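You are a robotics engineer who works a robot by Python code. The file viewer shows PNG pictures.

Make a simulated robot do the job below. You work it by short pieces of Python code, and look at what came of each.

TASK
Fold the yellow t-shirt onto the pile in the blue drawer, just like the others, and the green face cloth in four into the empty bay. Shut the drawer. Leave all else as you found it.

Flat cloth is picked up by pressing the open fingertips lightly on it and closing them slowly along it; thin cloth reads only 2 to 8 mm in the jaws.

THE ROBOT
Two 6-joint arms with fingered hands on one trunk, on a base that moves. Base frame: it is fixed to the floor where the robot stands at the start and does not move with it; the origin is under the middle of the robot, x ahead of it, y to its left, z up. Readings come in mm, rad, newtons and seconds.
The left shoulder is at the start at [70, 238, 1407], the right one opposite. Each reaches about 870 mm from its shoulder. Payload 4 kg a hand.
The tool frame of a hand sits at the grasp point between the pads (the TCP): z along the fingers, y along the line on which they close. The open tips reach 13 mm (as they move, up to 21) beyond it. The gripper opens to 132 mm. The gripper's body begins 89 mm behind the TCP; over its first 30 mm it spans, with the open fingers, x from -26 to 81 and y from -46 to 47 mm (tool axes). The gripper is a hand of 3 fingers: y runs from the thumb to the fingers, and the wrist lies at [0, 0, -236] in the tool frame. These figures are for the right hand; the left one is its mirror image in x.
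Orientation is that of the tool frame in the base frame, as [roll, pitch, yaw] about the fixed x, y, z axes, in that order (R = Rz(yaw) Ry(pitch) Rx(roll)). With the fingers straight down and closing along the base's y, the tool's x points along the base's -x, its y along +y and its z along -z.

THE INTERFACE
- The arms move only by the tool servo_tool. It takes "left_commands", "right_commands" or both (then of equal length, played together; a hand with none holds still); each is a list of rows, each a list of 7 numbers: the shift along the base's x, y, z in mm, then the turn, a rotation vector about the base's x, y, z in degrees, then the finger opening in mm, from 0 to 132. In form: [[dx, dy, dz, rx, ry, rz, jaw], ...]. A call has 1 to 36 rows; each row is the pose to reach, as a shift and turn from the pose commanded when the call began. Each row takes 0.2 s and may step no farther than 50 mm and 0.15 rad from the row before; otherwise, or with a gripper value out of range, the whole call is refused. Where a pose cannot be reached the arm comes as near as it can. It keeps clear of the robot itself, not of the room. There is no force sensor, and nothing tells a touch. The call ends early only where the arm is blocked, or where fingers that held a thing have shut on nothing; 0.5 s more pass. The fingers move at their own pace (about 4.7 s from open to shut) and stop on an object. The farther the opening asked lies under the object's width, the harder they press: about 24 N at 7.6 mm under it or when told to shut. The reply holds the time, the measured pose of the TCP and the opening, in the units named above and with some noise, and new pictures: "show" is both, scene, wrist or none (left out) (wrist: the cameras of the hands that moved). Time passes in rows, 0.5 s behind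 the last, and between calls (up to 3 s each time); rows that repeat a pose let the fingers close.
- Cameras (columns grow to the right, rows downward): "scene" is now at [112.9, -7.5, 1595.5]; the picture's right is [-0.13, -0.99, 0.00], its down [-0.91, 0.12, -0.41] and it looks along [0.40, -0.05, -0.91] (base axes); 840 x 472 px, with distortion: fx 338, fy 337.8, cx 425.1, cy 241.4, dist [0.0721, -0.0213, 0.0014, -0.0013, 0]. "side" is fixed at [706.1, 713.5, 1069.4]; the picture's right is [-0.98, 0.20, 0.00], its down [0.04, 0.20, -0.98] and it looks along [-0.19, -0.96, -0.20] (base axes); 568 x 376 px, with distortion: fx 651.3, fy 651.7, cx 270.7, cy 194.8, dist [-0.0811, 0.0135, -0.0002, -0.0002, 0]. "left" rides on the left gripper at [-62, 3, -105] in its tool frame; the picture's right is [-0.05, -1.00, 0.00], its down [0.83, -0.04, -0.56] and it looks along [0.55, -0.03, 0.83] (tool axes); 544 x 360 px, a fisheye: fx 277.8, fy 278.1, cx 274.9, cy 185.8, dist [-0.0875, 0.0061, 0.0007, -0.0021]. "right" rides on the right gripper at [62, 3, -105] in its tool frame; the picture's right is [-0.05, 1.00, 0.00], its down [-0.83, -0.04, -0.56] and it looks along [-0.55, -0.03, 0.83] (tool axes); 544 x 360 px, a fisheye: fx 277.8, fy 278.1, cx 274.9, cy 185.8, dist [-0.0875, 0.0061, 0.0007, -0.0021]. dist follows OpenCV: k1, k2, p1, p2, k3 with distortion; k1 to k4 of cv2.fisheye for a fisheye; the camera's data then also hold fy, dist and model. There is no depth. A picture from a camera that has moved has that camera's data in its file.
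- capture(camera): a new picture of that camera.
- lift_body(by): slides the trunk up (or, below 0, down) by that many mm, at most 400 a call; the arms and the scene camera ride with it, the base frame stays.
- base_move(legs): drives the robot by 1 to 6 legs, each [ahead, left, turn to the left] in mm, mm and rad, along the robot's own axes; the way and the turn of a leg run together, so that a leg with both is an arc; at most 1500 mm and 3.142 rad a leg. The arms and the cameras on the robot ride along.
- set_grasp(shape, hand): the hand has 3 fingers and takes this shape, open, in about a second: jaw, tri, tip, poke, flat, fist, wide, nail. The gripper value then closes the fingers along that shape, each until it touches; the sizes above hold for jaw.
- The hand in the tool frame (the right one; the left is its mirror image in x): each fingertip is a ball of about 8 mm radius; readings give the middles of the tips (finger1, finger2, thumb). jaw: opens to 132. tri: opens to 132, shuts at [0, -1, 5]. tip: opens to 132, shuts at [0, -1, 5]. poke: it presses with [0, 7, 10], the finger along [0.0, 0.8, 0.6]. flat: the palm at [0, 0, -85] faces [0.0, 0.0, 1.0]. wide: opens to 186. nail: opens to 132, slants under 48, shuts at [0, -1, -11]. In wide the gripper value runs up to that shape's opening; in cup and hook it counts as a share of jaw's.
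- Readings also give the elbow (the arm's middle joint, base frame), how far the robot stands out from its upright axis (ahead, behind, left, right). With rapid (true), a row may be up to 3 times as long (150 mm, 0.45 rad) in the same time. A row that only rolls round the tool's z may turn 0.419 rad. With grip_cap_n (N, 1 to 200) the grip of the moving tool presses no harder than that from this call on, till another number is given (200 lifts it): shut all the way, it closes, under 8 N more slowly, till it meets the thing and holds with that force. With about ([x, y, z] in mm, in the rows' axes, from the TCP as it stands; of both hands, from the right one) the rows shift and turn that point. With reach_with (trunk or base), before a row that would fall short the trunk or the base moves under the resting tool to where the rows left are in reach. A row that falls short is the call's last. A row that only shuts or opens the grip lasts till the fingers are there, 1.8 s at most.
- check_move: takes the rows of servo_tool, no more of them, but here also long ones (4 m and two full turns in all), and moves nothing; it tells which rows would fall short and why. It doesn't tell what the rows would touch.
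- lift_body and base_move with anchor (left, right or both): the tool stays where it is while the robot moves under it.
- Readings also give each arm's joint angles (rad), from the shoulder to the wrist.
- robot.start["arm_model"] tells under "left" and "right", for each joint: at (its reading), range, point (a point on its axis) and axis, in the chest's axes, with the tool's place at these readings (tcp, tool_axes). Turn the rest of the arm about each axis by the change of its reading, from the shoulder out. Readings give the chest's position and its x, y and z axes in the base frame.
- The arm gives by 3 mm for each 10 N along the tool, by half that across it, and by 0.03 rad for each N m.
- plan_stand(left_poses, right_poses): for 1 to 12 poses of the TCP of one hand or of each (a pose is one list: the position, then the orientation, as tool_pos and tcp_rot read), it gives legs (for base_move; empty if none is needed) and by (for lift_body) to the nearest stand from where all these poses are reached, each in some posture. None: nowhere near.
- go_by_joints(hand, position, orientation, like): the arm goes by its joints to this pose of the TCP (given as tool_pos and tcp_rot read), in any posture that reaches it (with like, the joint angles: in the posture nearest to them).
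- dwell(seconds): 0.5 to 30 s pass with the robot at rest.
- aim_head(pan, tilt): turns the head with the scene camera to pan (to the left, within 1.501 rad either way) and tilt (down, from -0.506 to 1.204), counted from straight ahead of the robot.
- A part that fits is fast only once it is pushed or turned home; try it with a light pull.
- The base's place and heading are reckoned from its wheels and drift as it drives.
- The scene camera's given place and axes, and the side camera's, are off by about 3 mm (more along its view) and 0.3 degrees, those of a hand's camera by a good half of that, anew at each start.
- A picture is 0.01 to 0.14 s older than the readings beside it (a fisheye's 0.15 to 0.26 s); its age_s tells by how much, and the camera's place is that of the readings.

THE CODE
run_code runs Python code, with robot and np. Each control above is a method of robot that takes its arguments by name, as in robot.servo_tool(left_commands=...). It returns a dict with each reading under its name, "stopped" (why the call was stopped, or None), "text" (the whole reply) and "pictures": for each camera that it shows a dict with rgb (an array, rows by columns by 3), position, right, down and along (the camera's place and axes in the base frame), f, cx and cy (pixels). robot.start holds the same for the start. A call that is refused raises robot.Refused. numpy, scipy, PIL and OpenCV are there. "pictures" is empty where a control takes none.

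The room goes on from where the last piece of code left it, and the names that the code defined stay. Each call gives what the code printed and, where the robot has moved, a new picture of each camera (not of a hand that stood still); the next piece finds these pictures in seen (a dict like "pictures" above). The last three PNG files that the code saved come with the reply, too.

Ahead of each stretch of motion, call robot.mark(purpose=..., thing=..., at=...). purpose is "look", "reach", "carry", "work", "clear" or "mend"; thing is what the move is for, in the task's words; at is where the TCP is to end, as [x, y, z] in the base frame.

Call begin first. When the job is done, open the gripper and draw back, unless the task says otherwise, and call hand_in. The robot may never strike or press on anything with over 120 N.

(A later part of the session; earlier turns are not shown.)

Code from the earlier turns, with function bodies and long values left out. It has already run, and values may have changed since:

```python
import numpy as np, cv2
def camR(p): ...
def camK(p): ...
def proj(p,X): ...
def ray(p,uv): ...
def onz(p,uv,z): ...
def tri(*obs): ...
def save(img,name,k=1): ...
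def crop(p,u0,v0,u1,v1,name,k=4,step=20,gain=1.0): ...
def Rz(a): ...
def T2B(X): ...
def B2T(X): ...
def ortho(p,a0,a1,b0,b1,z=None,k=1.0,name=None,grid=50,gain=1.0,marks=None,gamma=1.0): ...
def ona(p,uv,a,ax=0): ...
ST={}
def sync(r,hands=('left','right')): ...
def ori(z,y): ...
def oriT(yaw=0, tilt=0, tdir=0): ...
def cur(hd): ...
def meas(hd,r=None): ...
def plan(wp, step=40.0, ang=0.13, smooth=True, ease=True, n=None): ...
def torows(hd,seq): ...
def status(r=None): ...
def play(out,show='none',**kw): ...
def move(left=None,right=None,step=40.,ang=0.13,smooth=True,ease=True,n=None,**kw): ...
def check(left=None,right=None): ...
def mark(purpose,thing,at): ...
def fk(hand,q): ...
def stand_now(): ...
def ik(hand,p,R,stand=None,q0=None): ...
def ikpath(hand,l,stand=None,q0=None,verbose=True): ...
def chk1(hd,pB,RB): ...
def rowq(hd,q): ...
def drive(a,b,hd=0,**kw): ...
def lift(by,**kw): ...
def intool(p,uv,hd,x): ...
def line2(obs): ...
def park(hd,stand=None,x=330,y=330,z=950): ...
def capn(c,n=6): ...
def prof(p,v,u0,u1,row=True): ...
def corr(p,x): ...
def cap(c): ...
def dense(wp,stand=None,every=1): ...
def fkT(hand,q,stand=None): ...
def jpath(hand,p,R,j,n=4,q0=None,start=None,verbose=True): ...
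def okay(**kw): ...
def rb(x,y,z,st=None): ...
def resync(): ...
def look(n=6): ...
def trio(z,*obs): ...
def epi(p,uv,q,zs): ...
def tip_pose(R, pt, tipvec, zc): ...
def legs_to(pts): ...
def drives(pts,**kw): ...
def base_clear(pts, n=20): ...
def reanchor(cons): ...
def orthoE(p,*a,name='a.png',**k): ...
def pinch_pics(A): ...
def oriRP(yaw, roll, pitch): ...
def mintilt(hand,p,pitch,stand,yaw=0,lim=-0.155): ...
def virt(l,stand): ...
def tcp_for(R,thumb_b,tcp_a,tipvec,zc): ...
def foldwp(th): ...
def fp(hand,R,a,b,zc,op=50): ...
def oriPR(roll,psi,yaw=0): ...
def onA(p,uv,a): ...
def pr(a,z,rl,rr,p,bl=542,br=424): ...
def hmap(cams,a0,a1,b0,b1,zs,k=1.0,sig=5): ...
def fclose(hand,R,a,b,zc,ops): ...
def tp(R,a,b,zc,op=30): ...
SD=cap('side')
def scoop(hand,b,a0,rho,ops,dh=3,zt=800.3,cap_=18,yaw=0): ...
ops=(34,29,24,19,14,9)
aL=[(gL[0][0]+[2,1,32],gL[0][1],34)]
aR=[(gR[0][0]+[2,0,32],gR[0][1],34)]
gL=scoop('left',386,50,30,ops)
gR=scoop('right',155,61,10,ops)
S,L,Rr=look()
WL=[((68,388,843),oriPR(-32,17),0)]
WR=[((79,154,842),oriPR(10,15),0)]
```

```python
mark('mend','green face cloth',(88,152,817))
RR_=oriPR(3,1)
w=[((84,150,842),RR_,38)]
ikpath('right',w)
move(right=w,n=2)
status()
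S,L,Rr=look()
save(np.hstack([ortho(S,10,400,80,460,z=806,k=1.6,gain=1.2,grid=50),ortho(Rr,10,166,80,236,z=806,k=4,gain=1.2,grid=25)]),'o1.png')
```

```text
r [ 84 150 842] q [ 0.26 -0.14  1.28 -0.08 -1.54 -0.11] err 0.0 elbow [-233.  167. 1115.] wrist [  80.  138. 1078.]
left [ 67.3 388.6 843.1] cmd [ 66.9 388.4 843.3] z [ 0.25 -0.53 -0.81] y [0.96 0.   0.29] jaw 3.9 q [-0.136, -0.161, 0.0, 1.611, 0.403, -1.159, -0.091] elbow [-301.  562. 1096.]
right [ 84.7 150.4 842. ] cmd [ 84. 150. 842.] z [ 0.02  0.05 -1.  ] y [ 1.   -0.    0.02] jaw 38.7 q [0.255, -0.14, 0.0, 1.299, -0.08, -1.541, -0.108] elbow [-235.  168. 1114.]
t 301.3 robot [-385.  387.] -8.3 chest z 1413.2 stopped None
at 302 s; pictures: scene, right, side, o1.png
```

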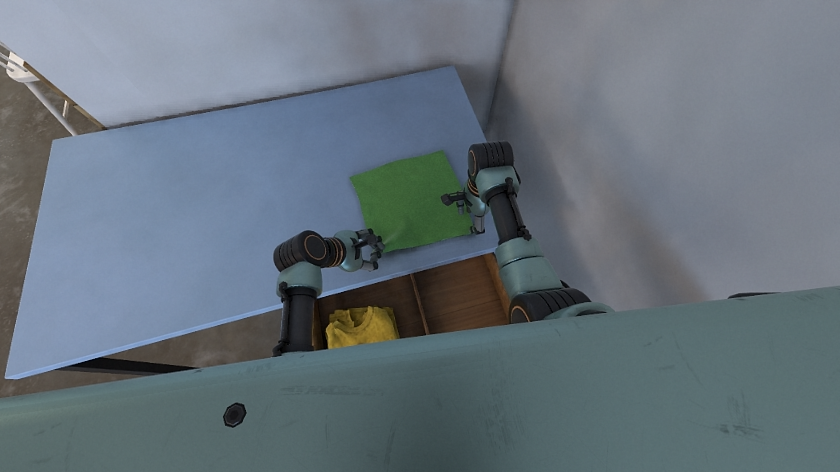

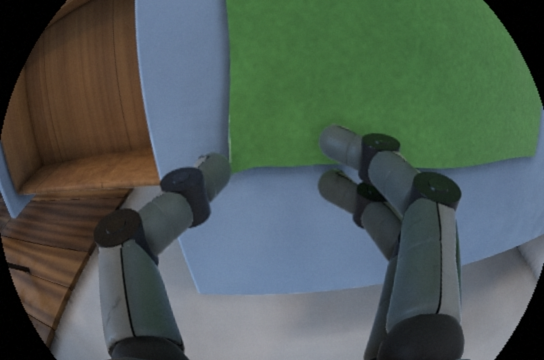

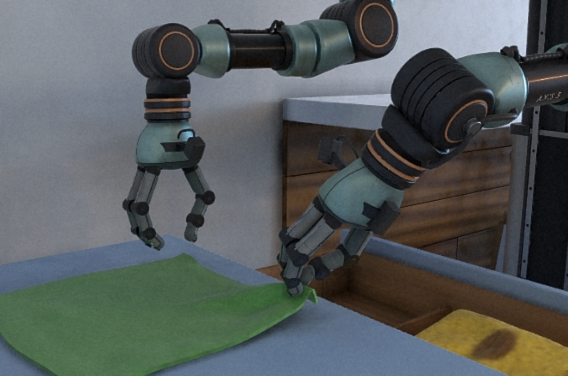

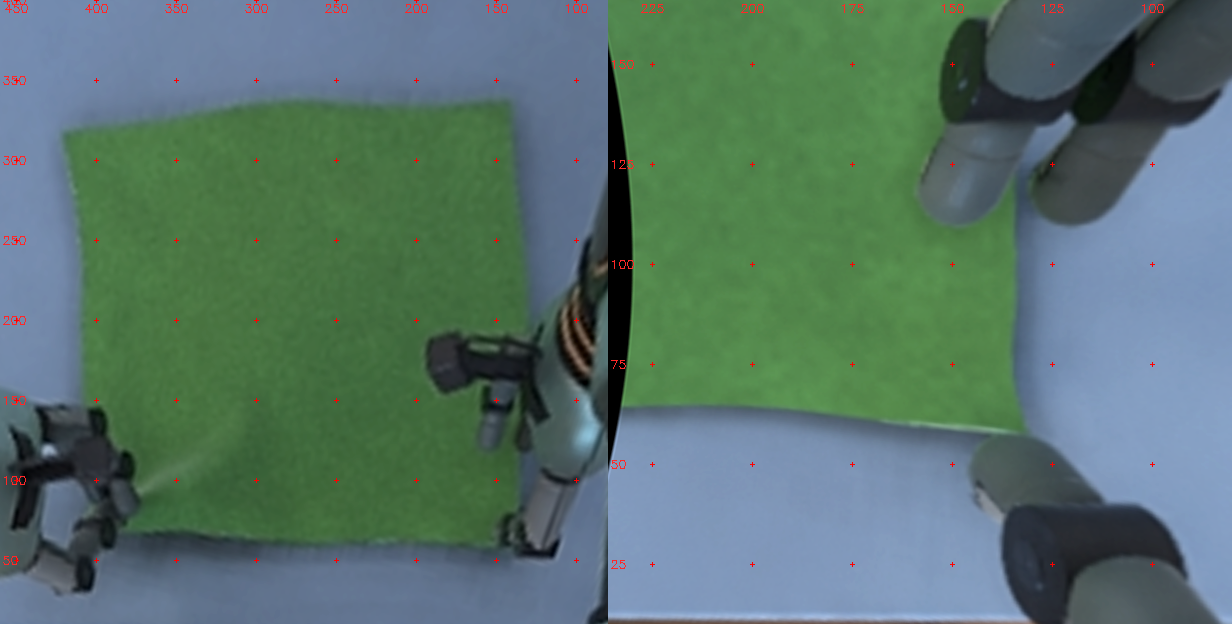

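```python
RR_=oriPR(4,1)
p0=tip_pose(RR_,(64,157),[0,-25.5,4],803.6)
print(p0,[(p0+RR_@np.array(v,float)-[0,0,8]).round(1).tolist() for v in ([12,25,5],[-12,25,5],[0,-25,4])])
move(right=[(p0+[0,0,12],RR_,34),(p0,RR_,34)],step=[12,6])
status()
play({'right':[(p0,RR_,j) for j in (29,24,19,14,9,0,0,0,0)]})
status(); print(ST['r']['left_fingertips'],ST['r']['right_fingertips'])
S,L,Rr=look()
save(Rr['rgb'],'lr.png',2)
SD=capn('side',3); crop(SD,100,190,380,376,'sd.png',k=4,step=0,gain=1.4)
```

```text
[ 89.42647665 156.72097411 816.03468483] [[114.5, 169.0, 804.3], [114.5, 145.1, 802.6], [64.5, 157.0, 803.6]]
left [ 66.7 388.4 843.3] cmd [ 66.9 388.4 843.3] z [ 0.25 -0.53 -0.81] y [0.96 0.   0.29] jaw 3.9 q [-0.136, -0.161, 0.0, 1.609, 0.405, -1.159, -0.091] elbow [-301.  562. 1096.]
right [ 89.7 157.  817.3] cmd [ 89.4 156.7 816. ] z [ 0.02  0.07 -1.  ] y [ 1.   -0.    0.02] jaw 34.2 q [0.291, -0.136, 0.0, 1.168, -0.059, -1.45, -0.098] elbow [-226.  166. 1118.]
t 303.2 robot [-385.  387.] -8.3 chest z 1413.3 stopped None
left [ 66.9 388.4 843.2] cmd [ 66.9 388.4 843.3] z [ 0.25 -0.53 -0.81] y [0.96 0.   0.29] jaw 3.9 q [-0.136, -0.161, 0.0, 1.609, 0.405, -1.159, -0.091] elbow [-301.  562. 1096.]
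right [ 89.6 157.  816.8] cmd [ 89.4 156.7 816. ] z [ 0.02  0.07 -1.  ] y [ 1.   -0.    0.02] jaw 8.4 q [0.29, -0.136, 0.0, 1.168, -0.059, -1.45, -0.099] elbow [-226.  166. 1118.]
t 305.6 robot [-385.  387.] -8.3 chest z 1413.2 stopped None
[[-11.5, 0.8, 0.3], [11.5, 9.9, 4.7], [0.5, -4.8, -0.1]] [[11.8, 7.1, 3.1], [-11.7, 8.1, 3.3], [0.7, -7.5, 0.8]]
at 306 s; pictures: scene, right, side, lr.png, sd.png
```

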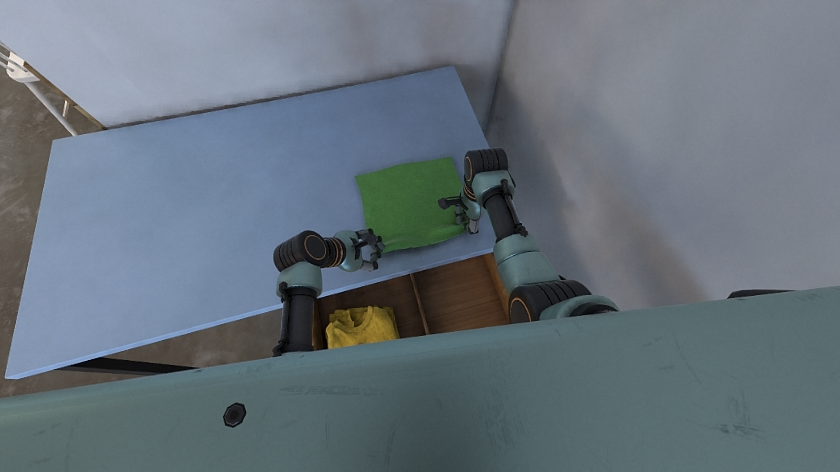

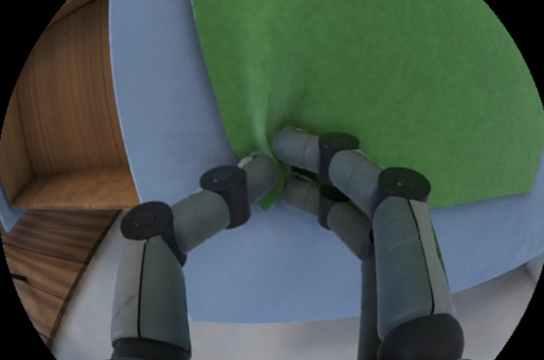

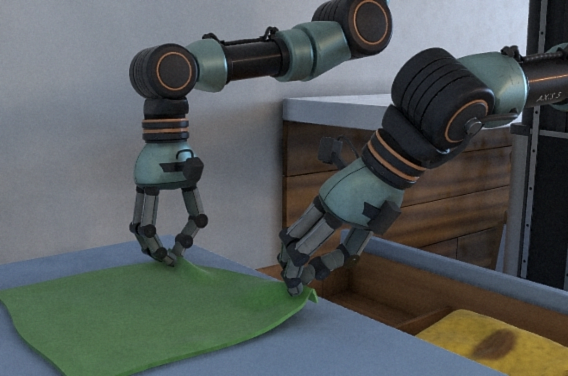

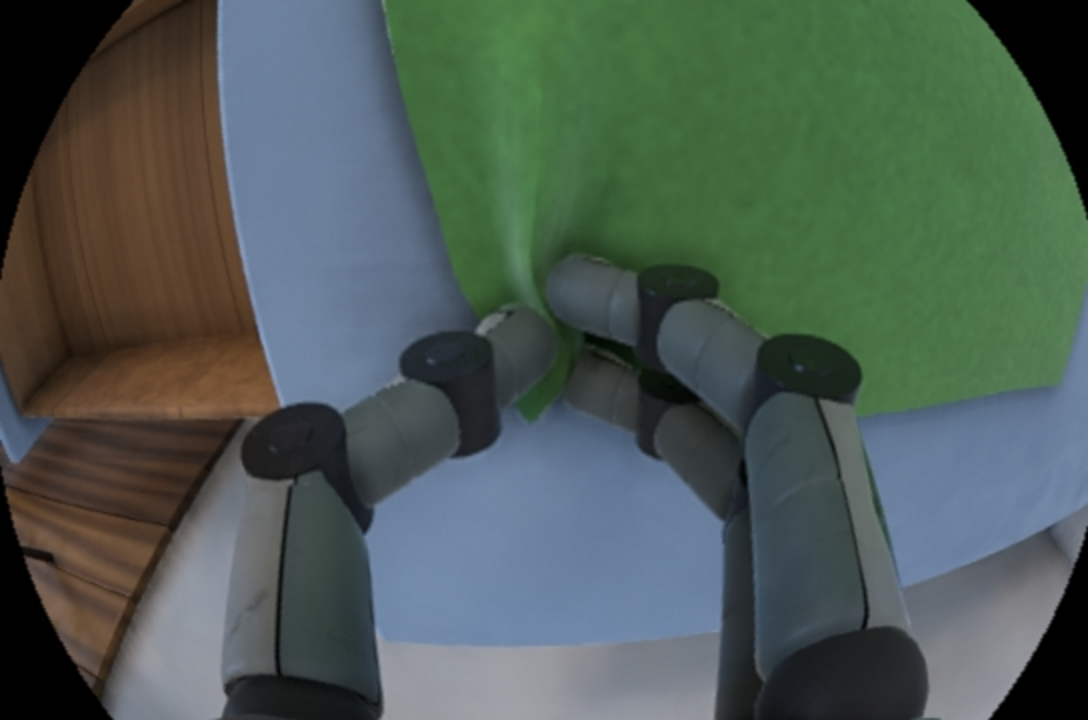

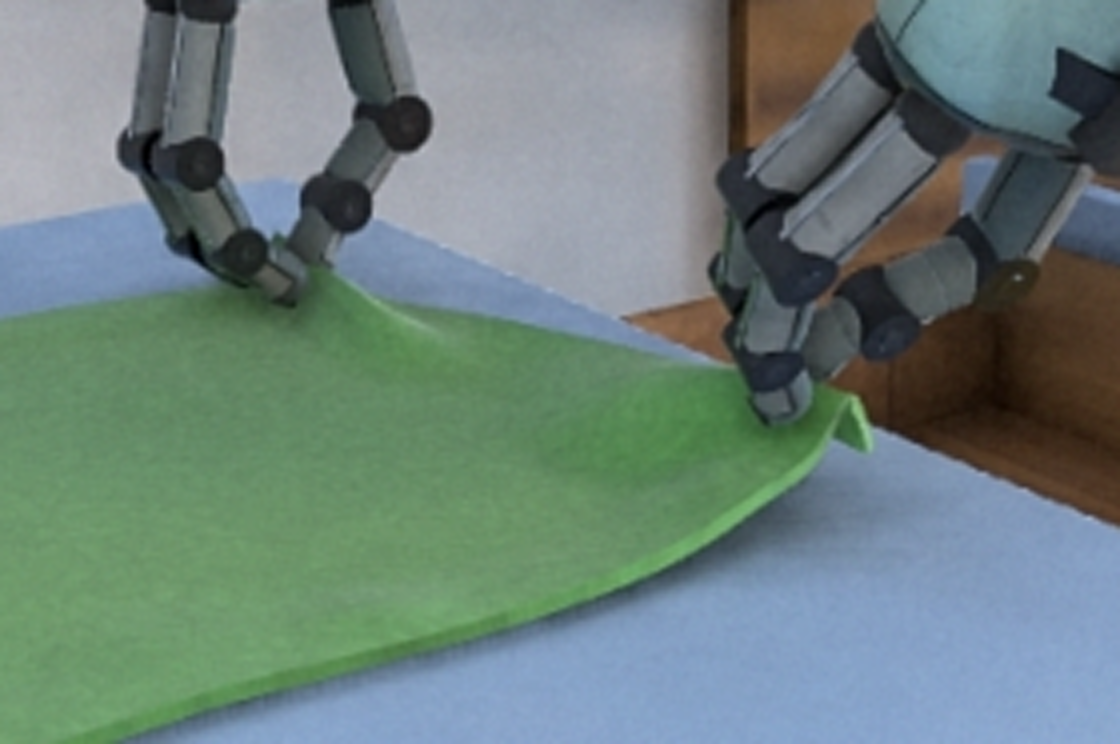

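```python
WL=[((55,388,845),oriPR(-33,14),0),((-72,388,852),oriPR(-40,8),0)]
WR=[((78,157,842),oriPR(6,4),0),((-58,157,852),oriPR(12,6),0)]
ikpath('left',WL); ikpath('right',WR)
if okay(left=WL,right=WR):
    mark('work','green face cloth',(160,388,828))
    move(left=WL,right=WR,step=[12,22])
status(); print(ST['r']['left_fingertips'],ST['r']['right_fingertips'])
S,L,Rr=look()
ortho(S,-120,300,60,480,z=806,k=2.2,gain=1.2,grid=25,name='o1.png')
```

```text
l [ 55 388 845] q [-0.13 -0.15  1.61  0.43 -1.21 -0.07] err 0.0 elbow [-301.  564. 1096.] wrist [   7.  517. 1037.]
l [-72 388 852] q [-0.46 -0.17  1.85  0.57 -1.26 -0.13] err 0.0 elbow [-400.  575. 1117.] wrist [ -97.  540. 1031.]
r [ 78 157 842] q [ 0.2  -0.12  1.36 -0.01 -1.51 -0.13] err 0.0 elbow [-252.  166. 1108.] wrist [  62.  132. 1077.]
r [-58 157 852] q [-0.24 -0.03  1.86  0.2  -1.55 -0.16] err 0.0 elbow [-395.  155. 1095.] wrist [ -82.  108. 1082.]
6 rows: left hand would fall short: row 6 (row 6: the arm would meet the robot's body; short by 7.0 mm and 0.0 rad; the last pose is in reach with the trunk moved by 50.0 mm; with reach_with the robot looks for a place from which the rows are in reach)
left [ 66.9 388.4 843.2] cmd [ 66.9 388.4 843.3] z [ 0.25 -0.53 -0.81] y [0.96 0.   0.29] jaw 3.9 q [-0.136, -0.161, 0.0, 1.609, 0.405, -1.159, -0.091] elbow [-301.  562. 1096.]
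right [ 89.6 157.  816.8] cmd [ 89.4 156.7 816. ] z [ 0.02  0.07 -1.  ] y [ 1.   -0.    0.02] jaw 8.4 q [0.29, -0.136, 0.0, 1.168, -0.059, -1.45, -0.099] elbow [-226.  166. 1118.]
t 305.6 robot [-385.  387.] -8.3 chest z 1413.2 stopped None
[[-11.5, 0.8, 0.3], [11.5, 9.9, 4.7], [0.5, -4.8, -0.1]] [[11.8, 7.1, 3.1], [-11.7, 8.1, 3.3], [0.7, -7.5, 0.8]]
at 306 s; pictures: scene, side, o1.png
```

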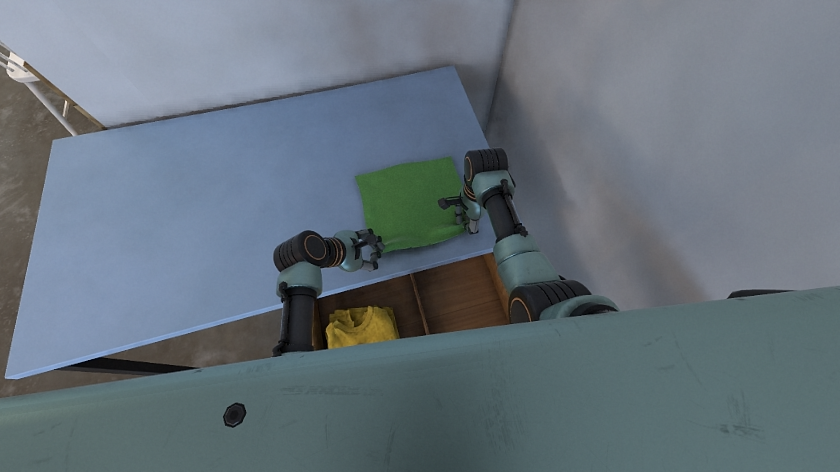

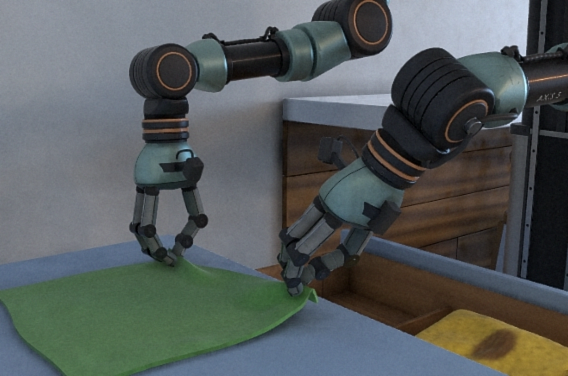

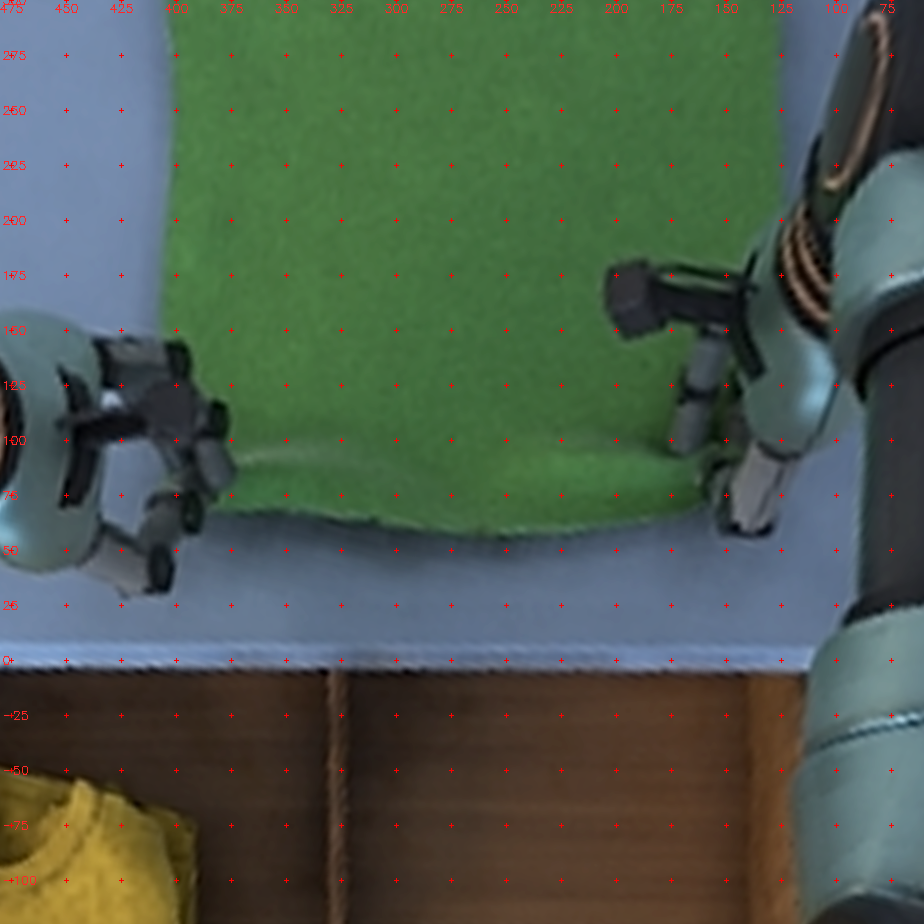

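```python
WL=[((55,389,845),oriPR(-33,13),0),((-58,400,852),oriPR(-37,0),0)]
WR=[((78,158,842),oriPR(6,3),0),((-46,169,852),oriPR(12,0),0)]
ikpath('left',WL); ikpath('right',WR)
if okay(left=WL,right=WR):
    move(left=WL,right=WR,step=[12,22])
status(); print(ST['r']['left_fingertips'],ST['r']['right_fingertips'])
S,L,Rr=look()
ortho(S,-120,300,60,480,z=806,k=2.2,gain=1.2,grid=25,name='o1.png')
```

```text
l [ 55 389 845] q [-0.13 -0.15  1.61  0.43 -1.23 -0.05] err 0.0 elbow [-298.  566. 1095.] wrist [  10.  518. 1038.]
l [-58 400 852] q [-0.35 -0.13  1.81  0.53 -1.42  0.03] err 0.0 elbow [-366.  582. 1104.] wrist [ -58.  542. 1041.]
r [ 78 158 842] q [ 0.22 -0.13  1.34 -0.01 -1.52 -0.12] err 0.0 elbow [-248.  166. 1110.] wrist [  66.  133. 1077.]
r [-46 169 852] q [-0.13 -0.08  1.77  0.13 -1.67 -0.14] err 0.0 elbow [-359.  168. 1093.] wrist [ -46.  120. 1083.]
5 rows: every row is in reach
left [-57.9 400.1 851.6] cmd [-58. 400. 852.] z [-0.01 -0.6  -0.8 ] y [ 1. -0. -0.] jaw 3.1 q [-0.347, -0.126, 0.0, 1.812, 0.534, -1.419, 0.026] elbow [-366.  583. 1104.]
right [-46.7 169.2 852.4] cmd [-46. 169. 852.] z [ 0.    0.2  -0.98] y [ 1. -0.  0.] jaw 8.1 q [-0.14, -0.089, 0.0, 1.778, 0.117, -1.669, -0.145] elbow [-361.  170. 1093.]
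t 308.8 robot [-385.  387.] -8.3 chest z 1413.2 stopped None
[[-11.8, 1.4, 2.1], [11.5, 9.9, 4.7], [0.8, -3.3, 1.2]] [[12.1, 6.2, 5.5], [-12.1, 7.5, 3.6], [0.7, -7.5, 0.8]]
at 309 s; pictures: scene, right, left, side, o1.png
```

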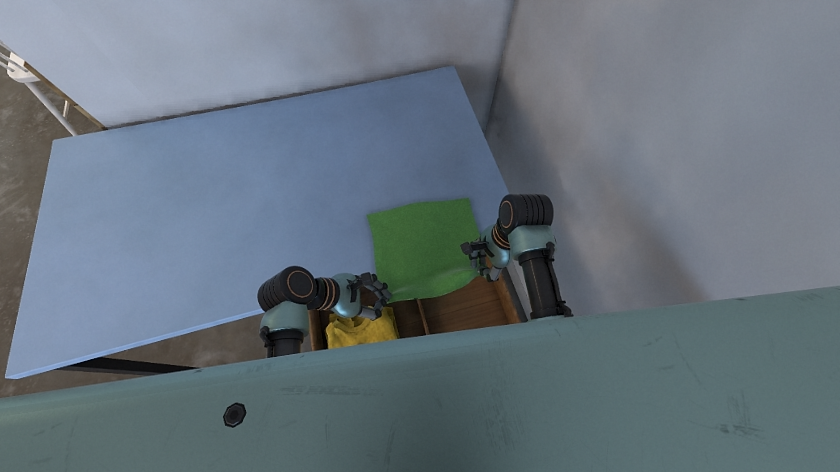

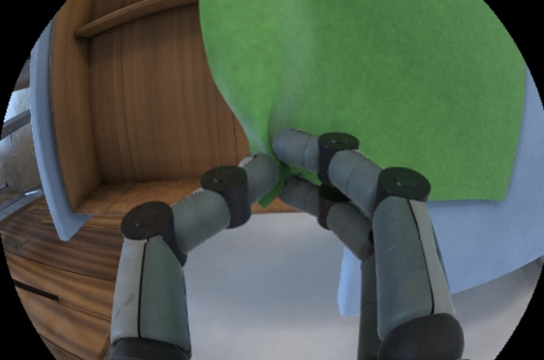

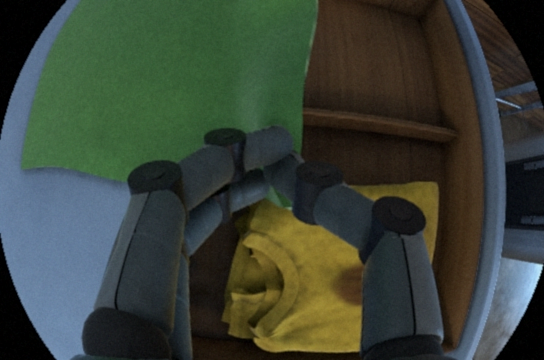

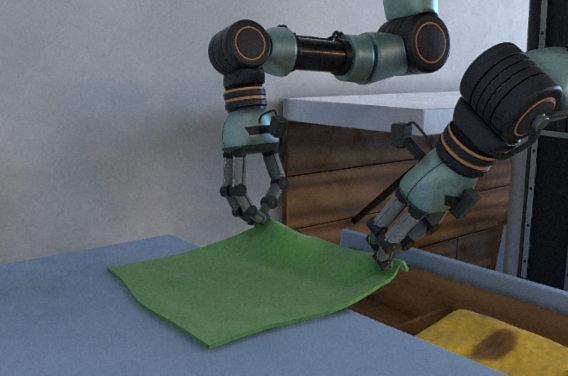

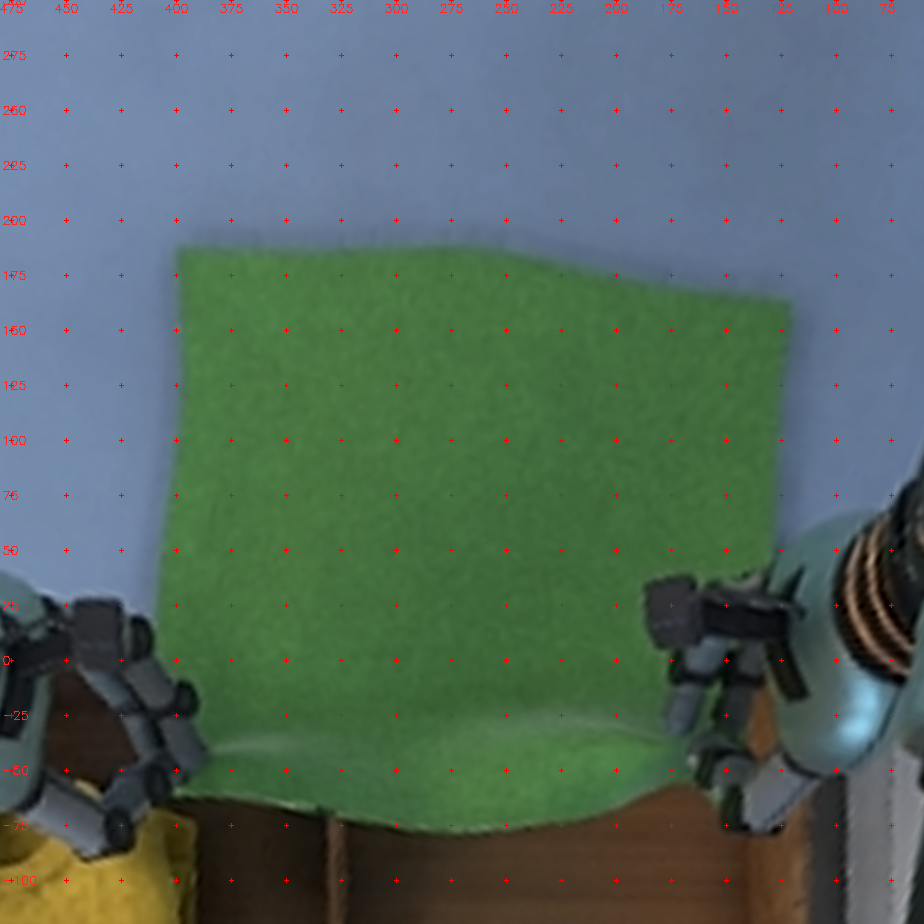

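```python
WL=[((-24,396,896),oriPR(-38,-2,-1),0),((45,389,921),oriPR(-36,-4,-2),0),((115,381,888),oriPR(-32,-5,-4),0),((150,377,836),oriPR(-27,-5,-5),0)]
WR=[((-28,166,890),oriPR(12,-2,-1),0),((25,159,912),oriPR(12,-5,-2),0),((88,151,884),oriPR(10,-8,-4),0),((117,147,836),oriPR(8,-8,-5),0)]
ikpath('left',WL); ikpath('right',WR)
if okay(left=WL,right=WR):
    move(left=WL,right=WR,step=[20,22,22,16])
status(); print(ST['r']['left_fingertips'],ST['r']['right_fingertips'])
S,L,Rr=look()
ortho(S,-40,240,80,440,z=810,k=2.6,gain=1.2,grid=25,name='o1.png')
SD=capn('side',3); crop(SD,60,190,400,376,'sd.png',k=3,step=0,gain=1.4)
```

```text
l [-24 396 896] q [-0.23 -0.11  1.84  0.55 -1.58  0.13] err 0.0 elbow [-329.  581. 1097.] wrist [ -15.  541. 1082.]
l [ 45 389 921] q [ 0.02 -0.1   1.69  0.53 -1.69  0.21] err 0.0 elbow [-250.  572. 1096.] wrist [  63.  527. 1112.]
l [115 381 888] q [ 0.29 -0.1   1.28  0.47 -1.59  0.14] err 0.0 elbow [-169.  562. 1117.] wrist [ 141.  505. 1088.]
l [150 377 836] q [ 0.48 -0.11  0.86  0.39 -1.39  0.05] err 0.0 elbow [-115.  551. 1146.] wrist [ 178.  482. 1046.]
r [-28 166 890] q [-0.05 -0.09  1.8   0.12 -1.81 -0.1 ] err 0.0 elbow [-333.  166. 1093.] wrist [ -21.  117. 1121.]
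r [ 25 159 912] q [ 0.16 -0.08  1.63  0.13 -1.89 -0.05] err 0.0 elbow [-268.  154. 1103.] wrist [  43.  109. 1142.]
r [ 88 151 884] q [ 0.4  -0.08  1.21  0.1  -1.76 -0.02] err 0.0 elbow [-197.  143. 1131.] wrist [ 117.  108. 1115.]
r [117 147 836] q [ 0.55 -0.08  0.82  0.07 -1.52 -0.01] err 0.0 elbow [-156.  137. 1158.] wrist [ 147.  111. 1068.]
8 rows: every row is in reach
left [150.1 377.2 835.5] cmd [150. 377. 836.] z [-0.11 -0.44 -0.89] y [ 0.99 -0.09 -0.08] jaw 1.6 q [0.456, -0.113, 0.0, 0.908, 0.379, -1.403, 0.058] elbow [-121.  550. 1141.]
right [116.5 147.3 836.4] cmd [117. 147. 836.] z [-0.12  0.15 -0.98] y [ 0.99 -0.08 -0.14] jaw 7.8 q [0.525, -0.08, 0.0, 0.878, 0.072, -1.539, -0.012] elbow [-162.  138. 1152.]
t 312.3 robot [-385.  387.] -8.3 chest z 1413.2 stopped None
[[-11.8, 1.4, 2.1], [11.1, 8.3, 4.3], [0.8, -3.3, 1.2]] [[12.1, 6.2, 5.5], [-12.1, 7.5, 3.6], [0.7, -7.5, 0.8]]
at 312 s; pictures: scene, right, left, side, o1.png, sd.png
```

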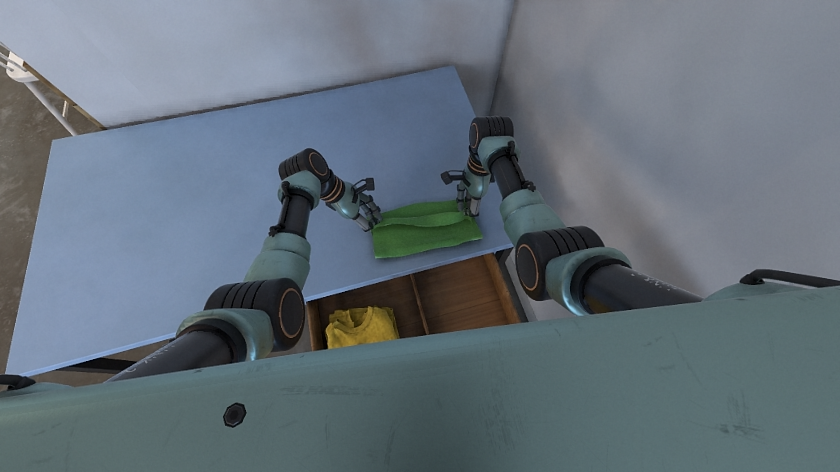

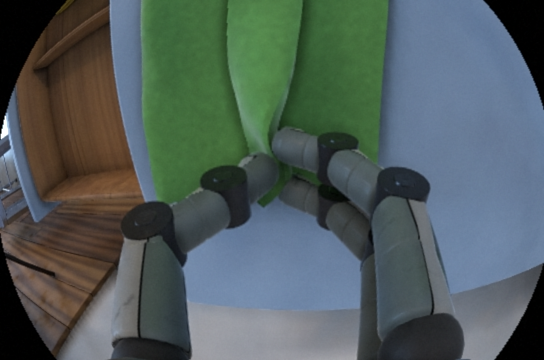

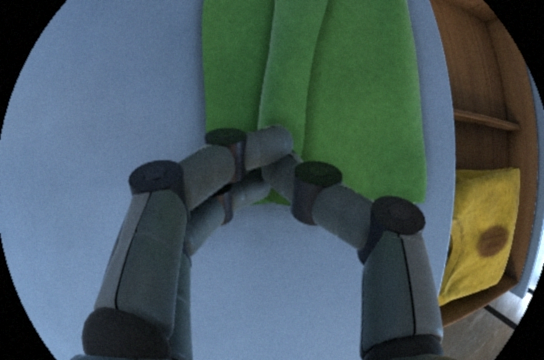

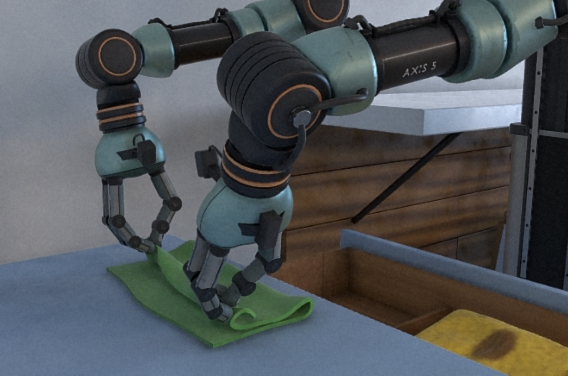

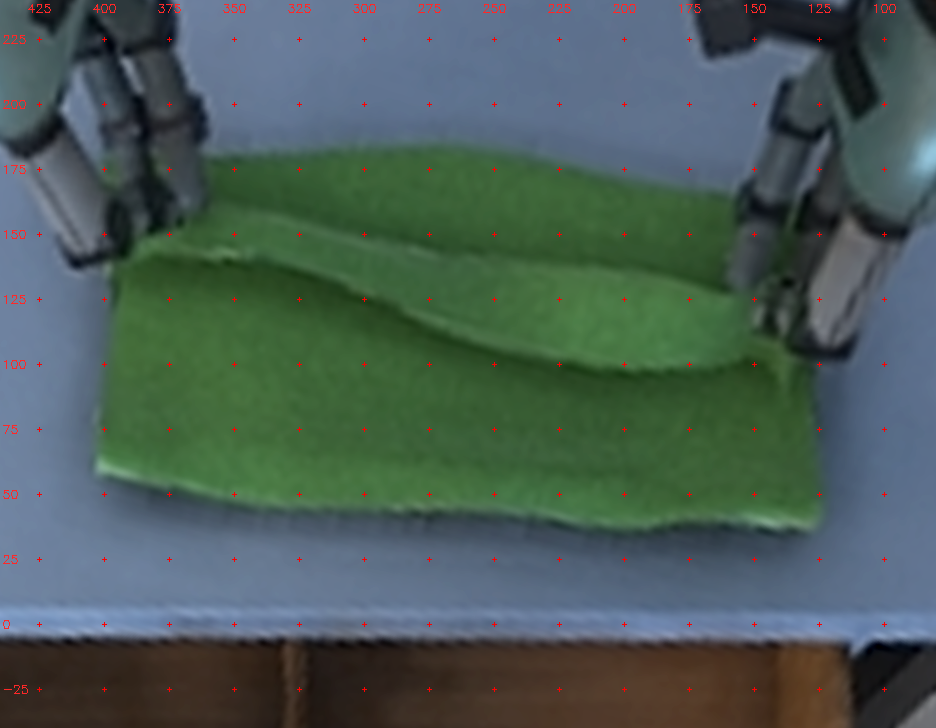

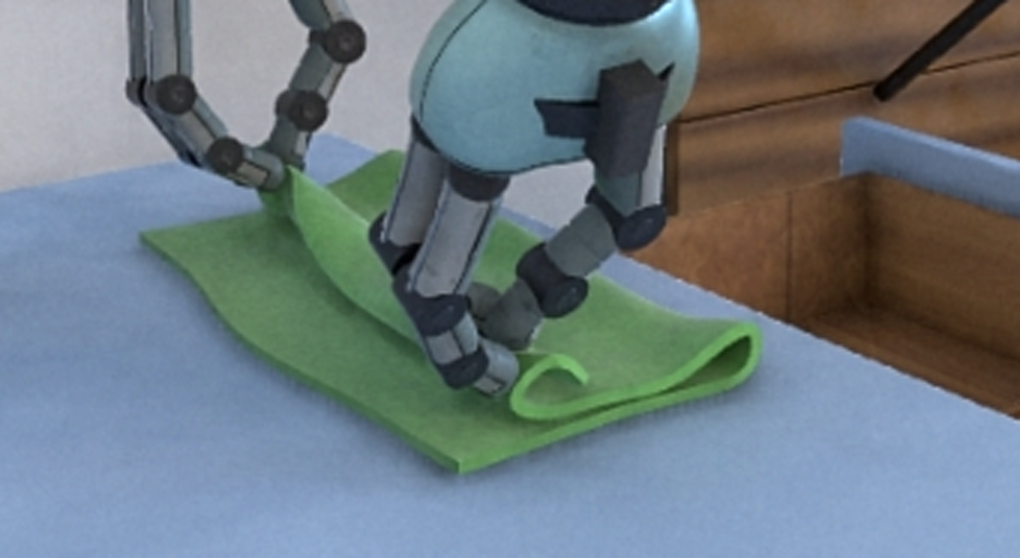

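```python
WL=[((155,377,835),oriPR(-27,0,-5),18),((163,376,837),oriPR(-27,10,-5),36),((170,376,842),oriPR(-28,20,-5),46),((166,378,885),oriPR(-31,16,-5),46)]
WR=[((118,147,835),oriPR(8,-2,-5),22),((126,146,837),oriPR(8,10,-5),40),((134,146,842),oriPR(8,20,-5),50),((130,146,885),oriPR(8,16,-5),50)]
if okay(left=WL,right=WR):
    mark('clear','green face cloth',WL[-1][0])
    move(left=WL,right=WR,step=[5,7,8,18],ang=0.1)
status()
S,L,Rr=look()
ortho(S,-40,240,80,440,z=810,k=2.6,gain=1.2,grid=25,name='o1.png')
SD=capn('side',3); crop(SD,60,190,400,376,'sd.png',k=3,step=0,gain=1.4)
```

```text
6 rows: every row is in reach
left [165.8 378.  885. ] cmd [166. 378. 885.] z [ 0.19 -0.53 -0.82] y [ 0.96 -0.08  0.27] jaw 46.6 q [0.208, -0.115, 0.0, 1.372, 0.424, -1.299, -0.07] elbow [-192.  560. 1108.]
right [129.9 146.2 885.2] cmd [130. 146. 885.] z [ 0.29  0.11 -0.95] y [ 0.96 -0.08  0.28] jaw 49.6 q [0.195, -0.106, 0.0, 1.485, 0.047, -1.405, -0.073] elbow [-254.  161. 1107.]
t 314.6 robot [-385.  387.] -8.3 chest z 1413.2 stopped None
at 315 s; pictures: scene, right, left, side, o1.png, sd.png
```

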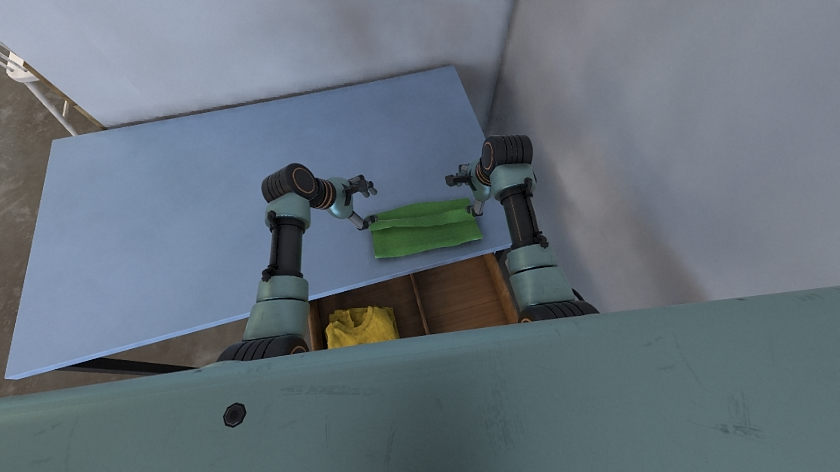

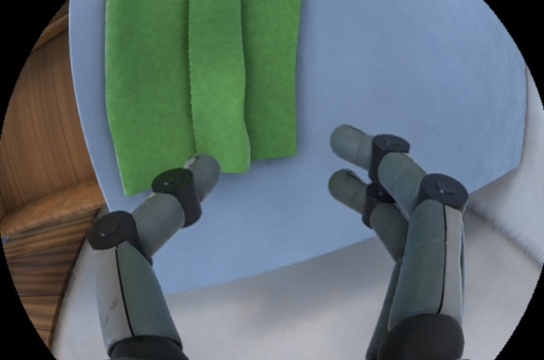

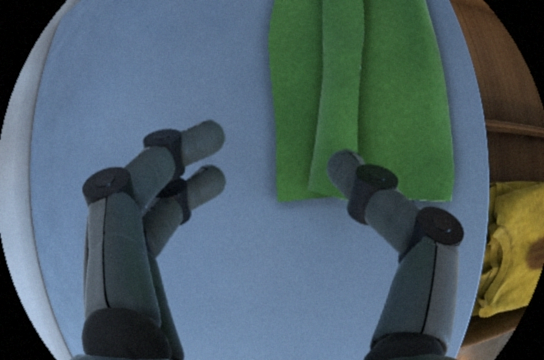

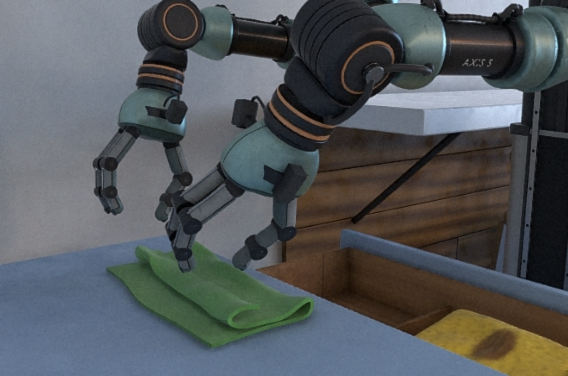

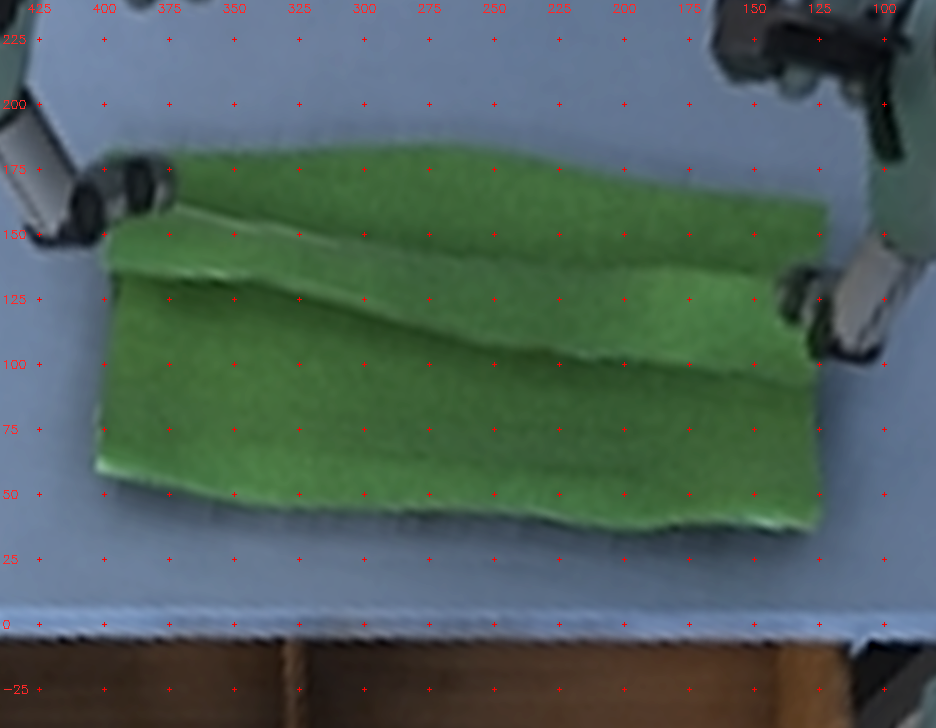

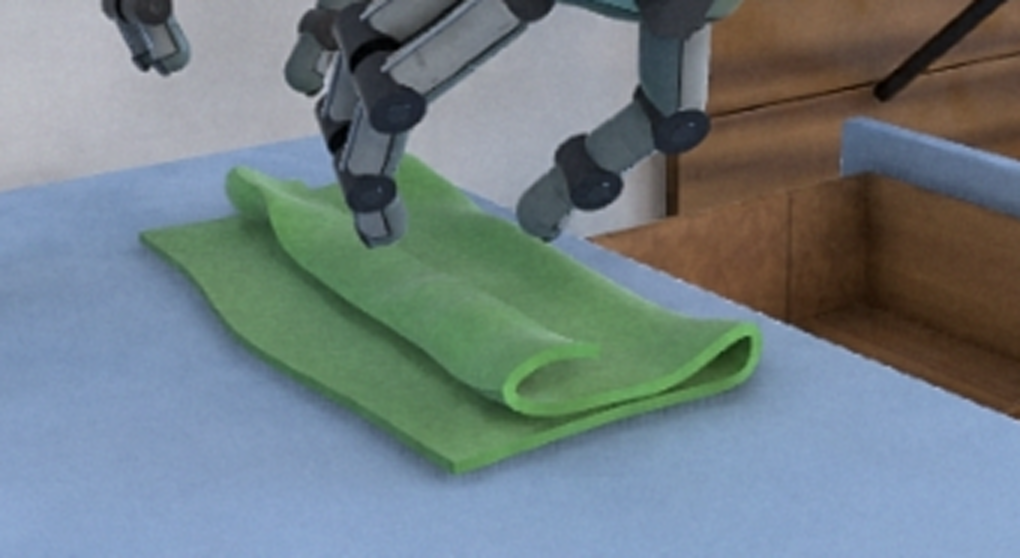

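```python
RL=oriPR(-36,24,-5); RR_=oriPR(14,24,-5)
WL=[tp(RL,108,358,835,46),tp(RL,112,357,815,46),tp(oriPR(-32,24,-5),184,352,814,46),tp(oriPR(-34,20,-5),186,360,860,46)]
WR=[tp(RR_,76,186,835,46),tp(RR_,80,186,815,46),tp(RR_,172,180,814,46),tp(oriPR(12,20,-5),168,172,860,46)]
ikpath('left',WL); ikpath('right',WR)
if okay(left=WL,right=WR):
    mark('work','green face cloth',WL[2][0])
    move(left=WL,right=WR,step=[22,12,13,20],smooth=False)
status()
S,L,Rr=look()
ortho(S,-40,240,80,440,z=810,k=2.6,gain=1.2,grid=25,name='o1.png')
SD=capn('side',3); crop(SD,60,190,400,376,'sd.png',k=3,step=0,gain=1.4)
```

```text
l [135. 358. 859.] q [ 0.07 -0.14  1.38  0.54 -1.09 -0.26] err 0.0 elbow [-235.  560. 1099.] wrist [  70.  503. 1033.]
l [139. 357. 839.] q [ 0.1  -0.13  1.28  0.57 -1.03 -0.3 ] err 0.0 elbow [-225.  561. 1101.] wrist [  74.  502. 1013.]
l [211. 352. 838.] q [ 0.35 -0.12  0.97  0.52 -0.95 -0.27] err 0.0 elbow [-151.  551. 1125.] wrist [ 141.  484. 1021.]
l [214. 360. 882.] q [ 0.36 -0.1   1.11  0.52 -1.15 -0.17] err 0.0 elbow [-146.  559. 1126.] wrist [ 159.  497. 1066.]
r [103. 183. 859.] q [ 0.02 -0.13  1.56  0.16 -1.19 -0.16] err 0.0 elbow [-308.  175. 1097.] wrist [   5.  134. 1069.]
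r [107. 183. 839.] q [ 0.04 -0.12  1.47  0.17 -1.12 -0.17] err 0.0 elbow [-302.  172. 1097.] wrist [   9.  134. 1049.]
r [199. 177. 838.] q [ 0.36 -0.11  1.05  0.19 -1.02 -0.16] err 0.0 elbow [-205.  153. 1126.] wrist [ 101.  128. 1048.]
r [196. 169. 882.] q [ 0.37 -0.12  1.2   0.12 -1.24 -0.09] err 0.0 elbow [-202.  156. 1128.] wrist [ 113.  127. 1100.]
7 rows: every row is in reach
left [214.4 359.6 881.6] cmd [214.1 359.8 881.7] z [ 0.24 -0.58 -0.78] y [ 0.94 -0.08  0.34] jaw 46.6 q [0.347, -0.101, 0.0, 1.136, 0.517, -1.15, -0.166] elbow [-150.  558. 1124.]
right [195.1 169.1 882.3] cmd [195.6 168.7 882.3] z [ 0.35  0.18 -0.92] y [ 0.94 -0.08  0.34] jaw 46.4 q [0.361, -0.12, 0.0, 1.222, 0.112, -1.246, -0.087] elbow [-205.  158. 1127.]
t 318.2 robot [-385.  387.] -8.3 chest z 1413.2 stopped None
at 318 s; pictures: scene, right, left, side, o1.png, sd.png
```

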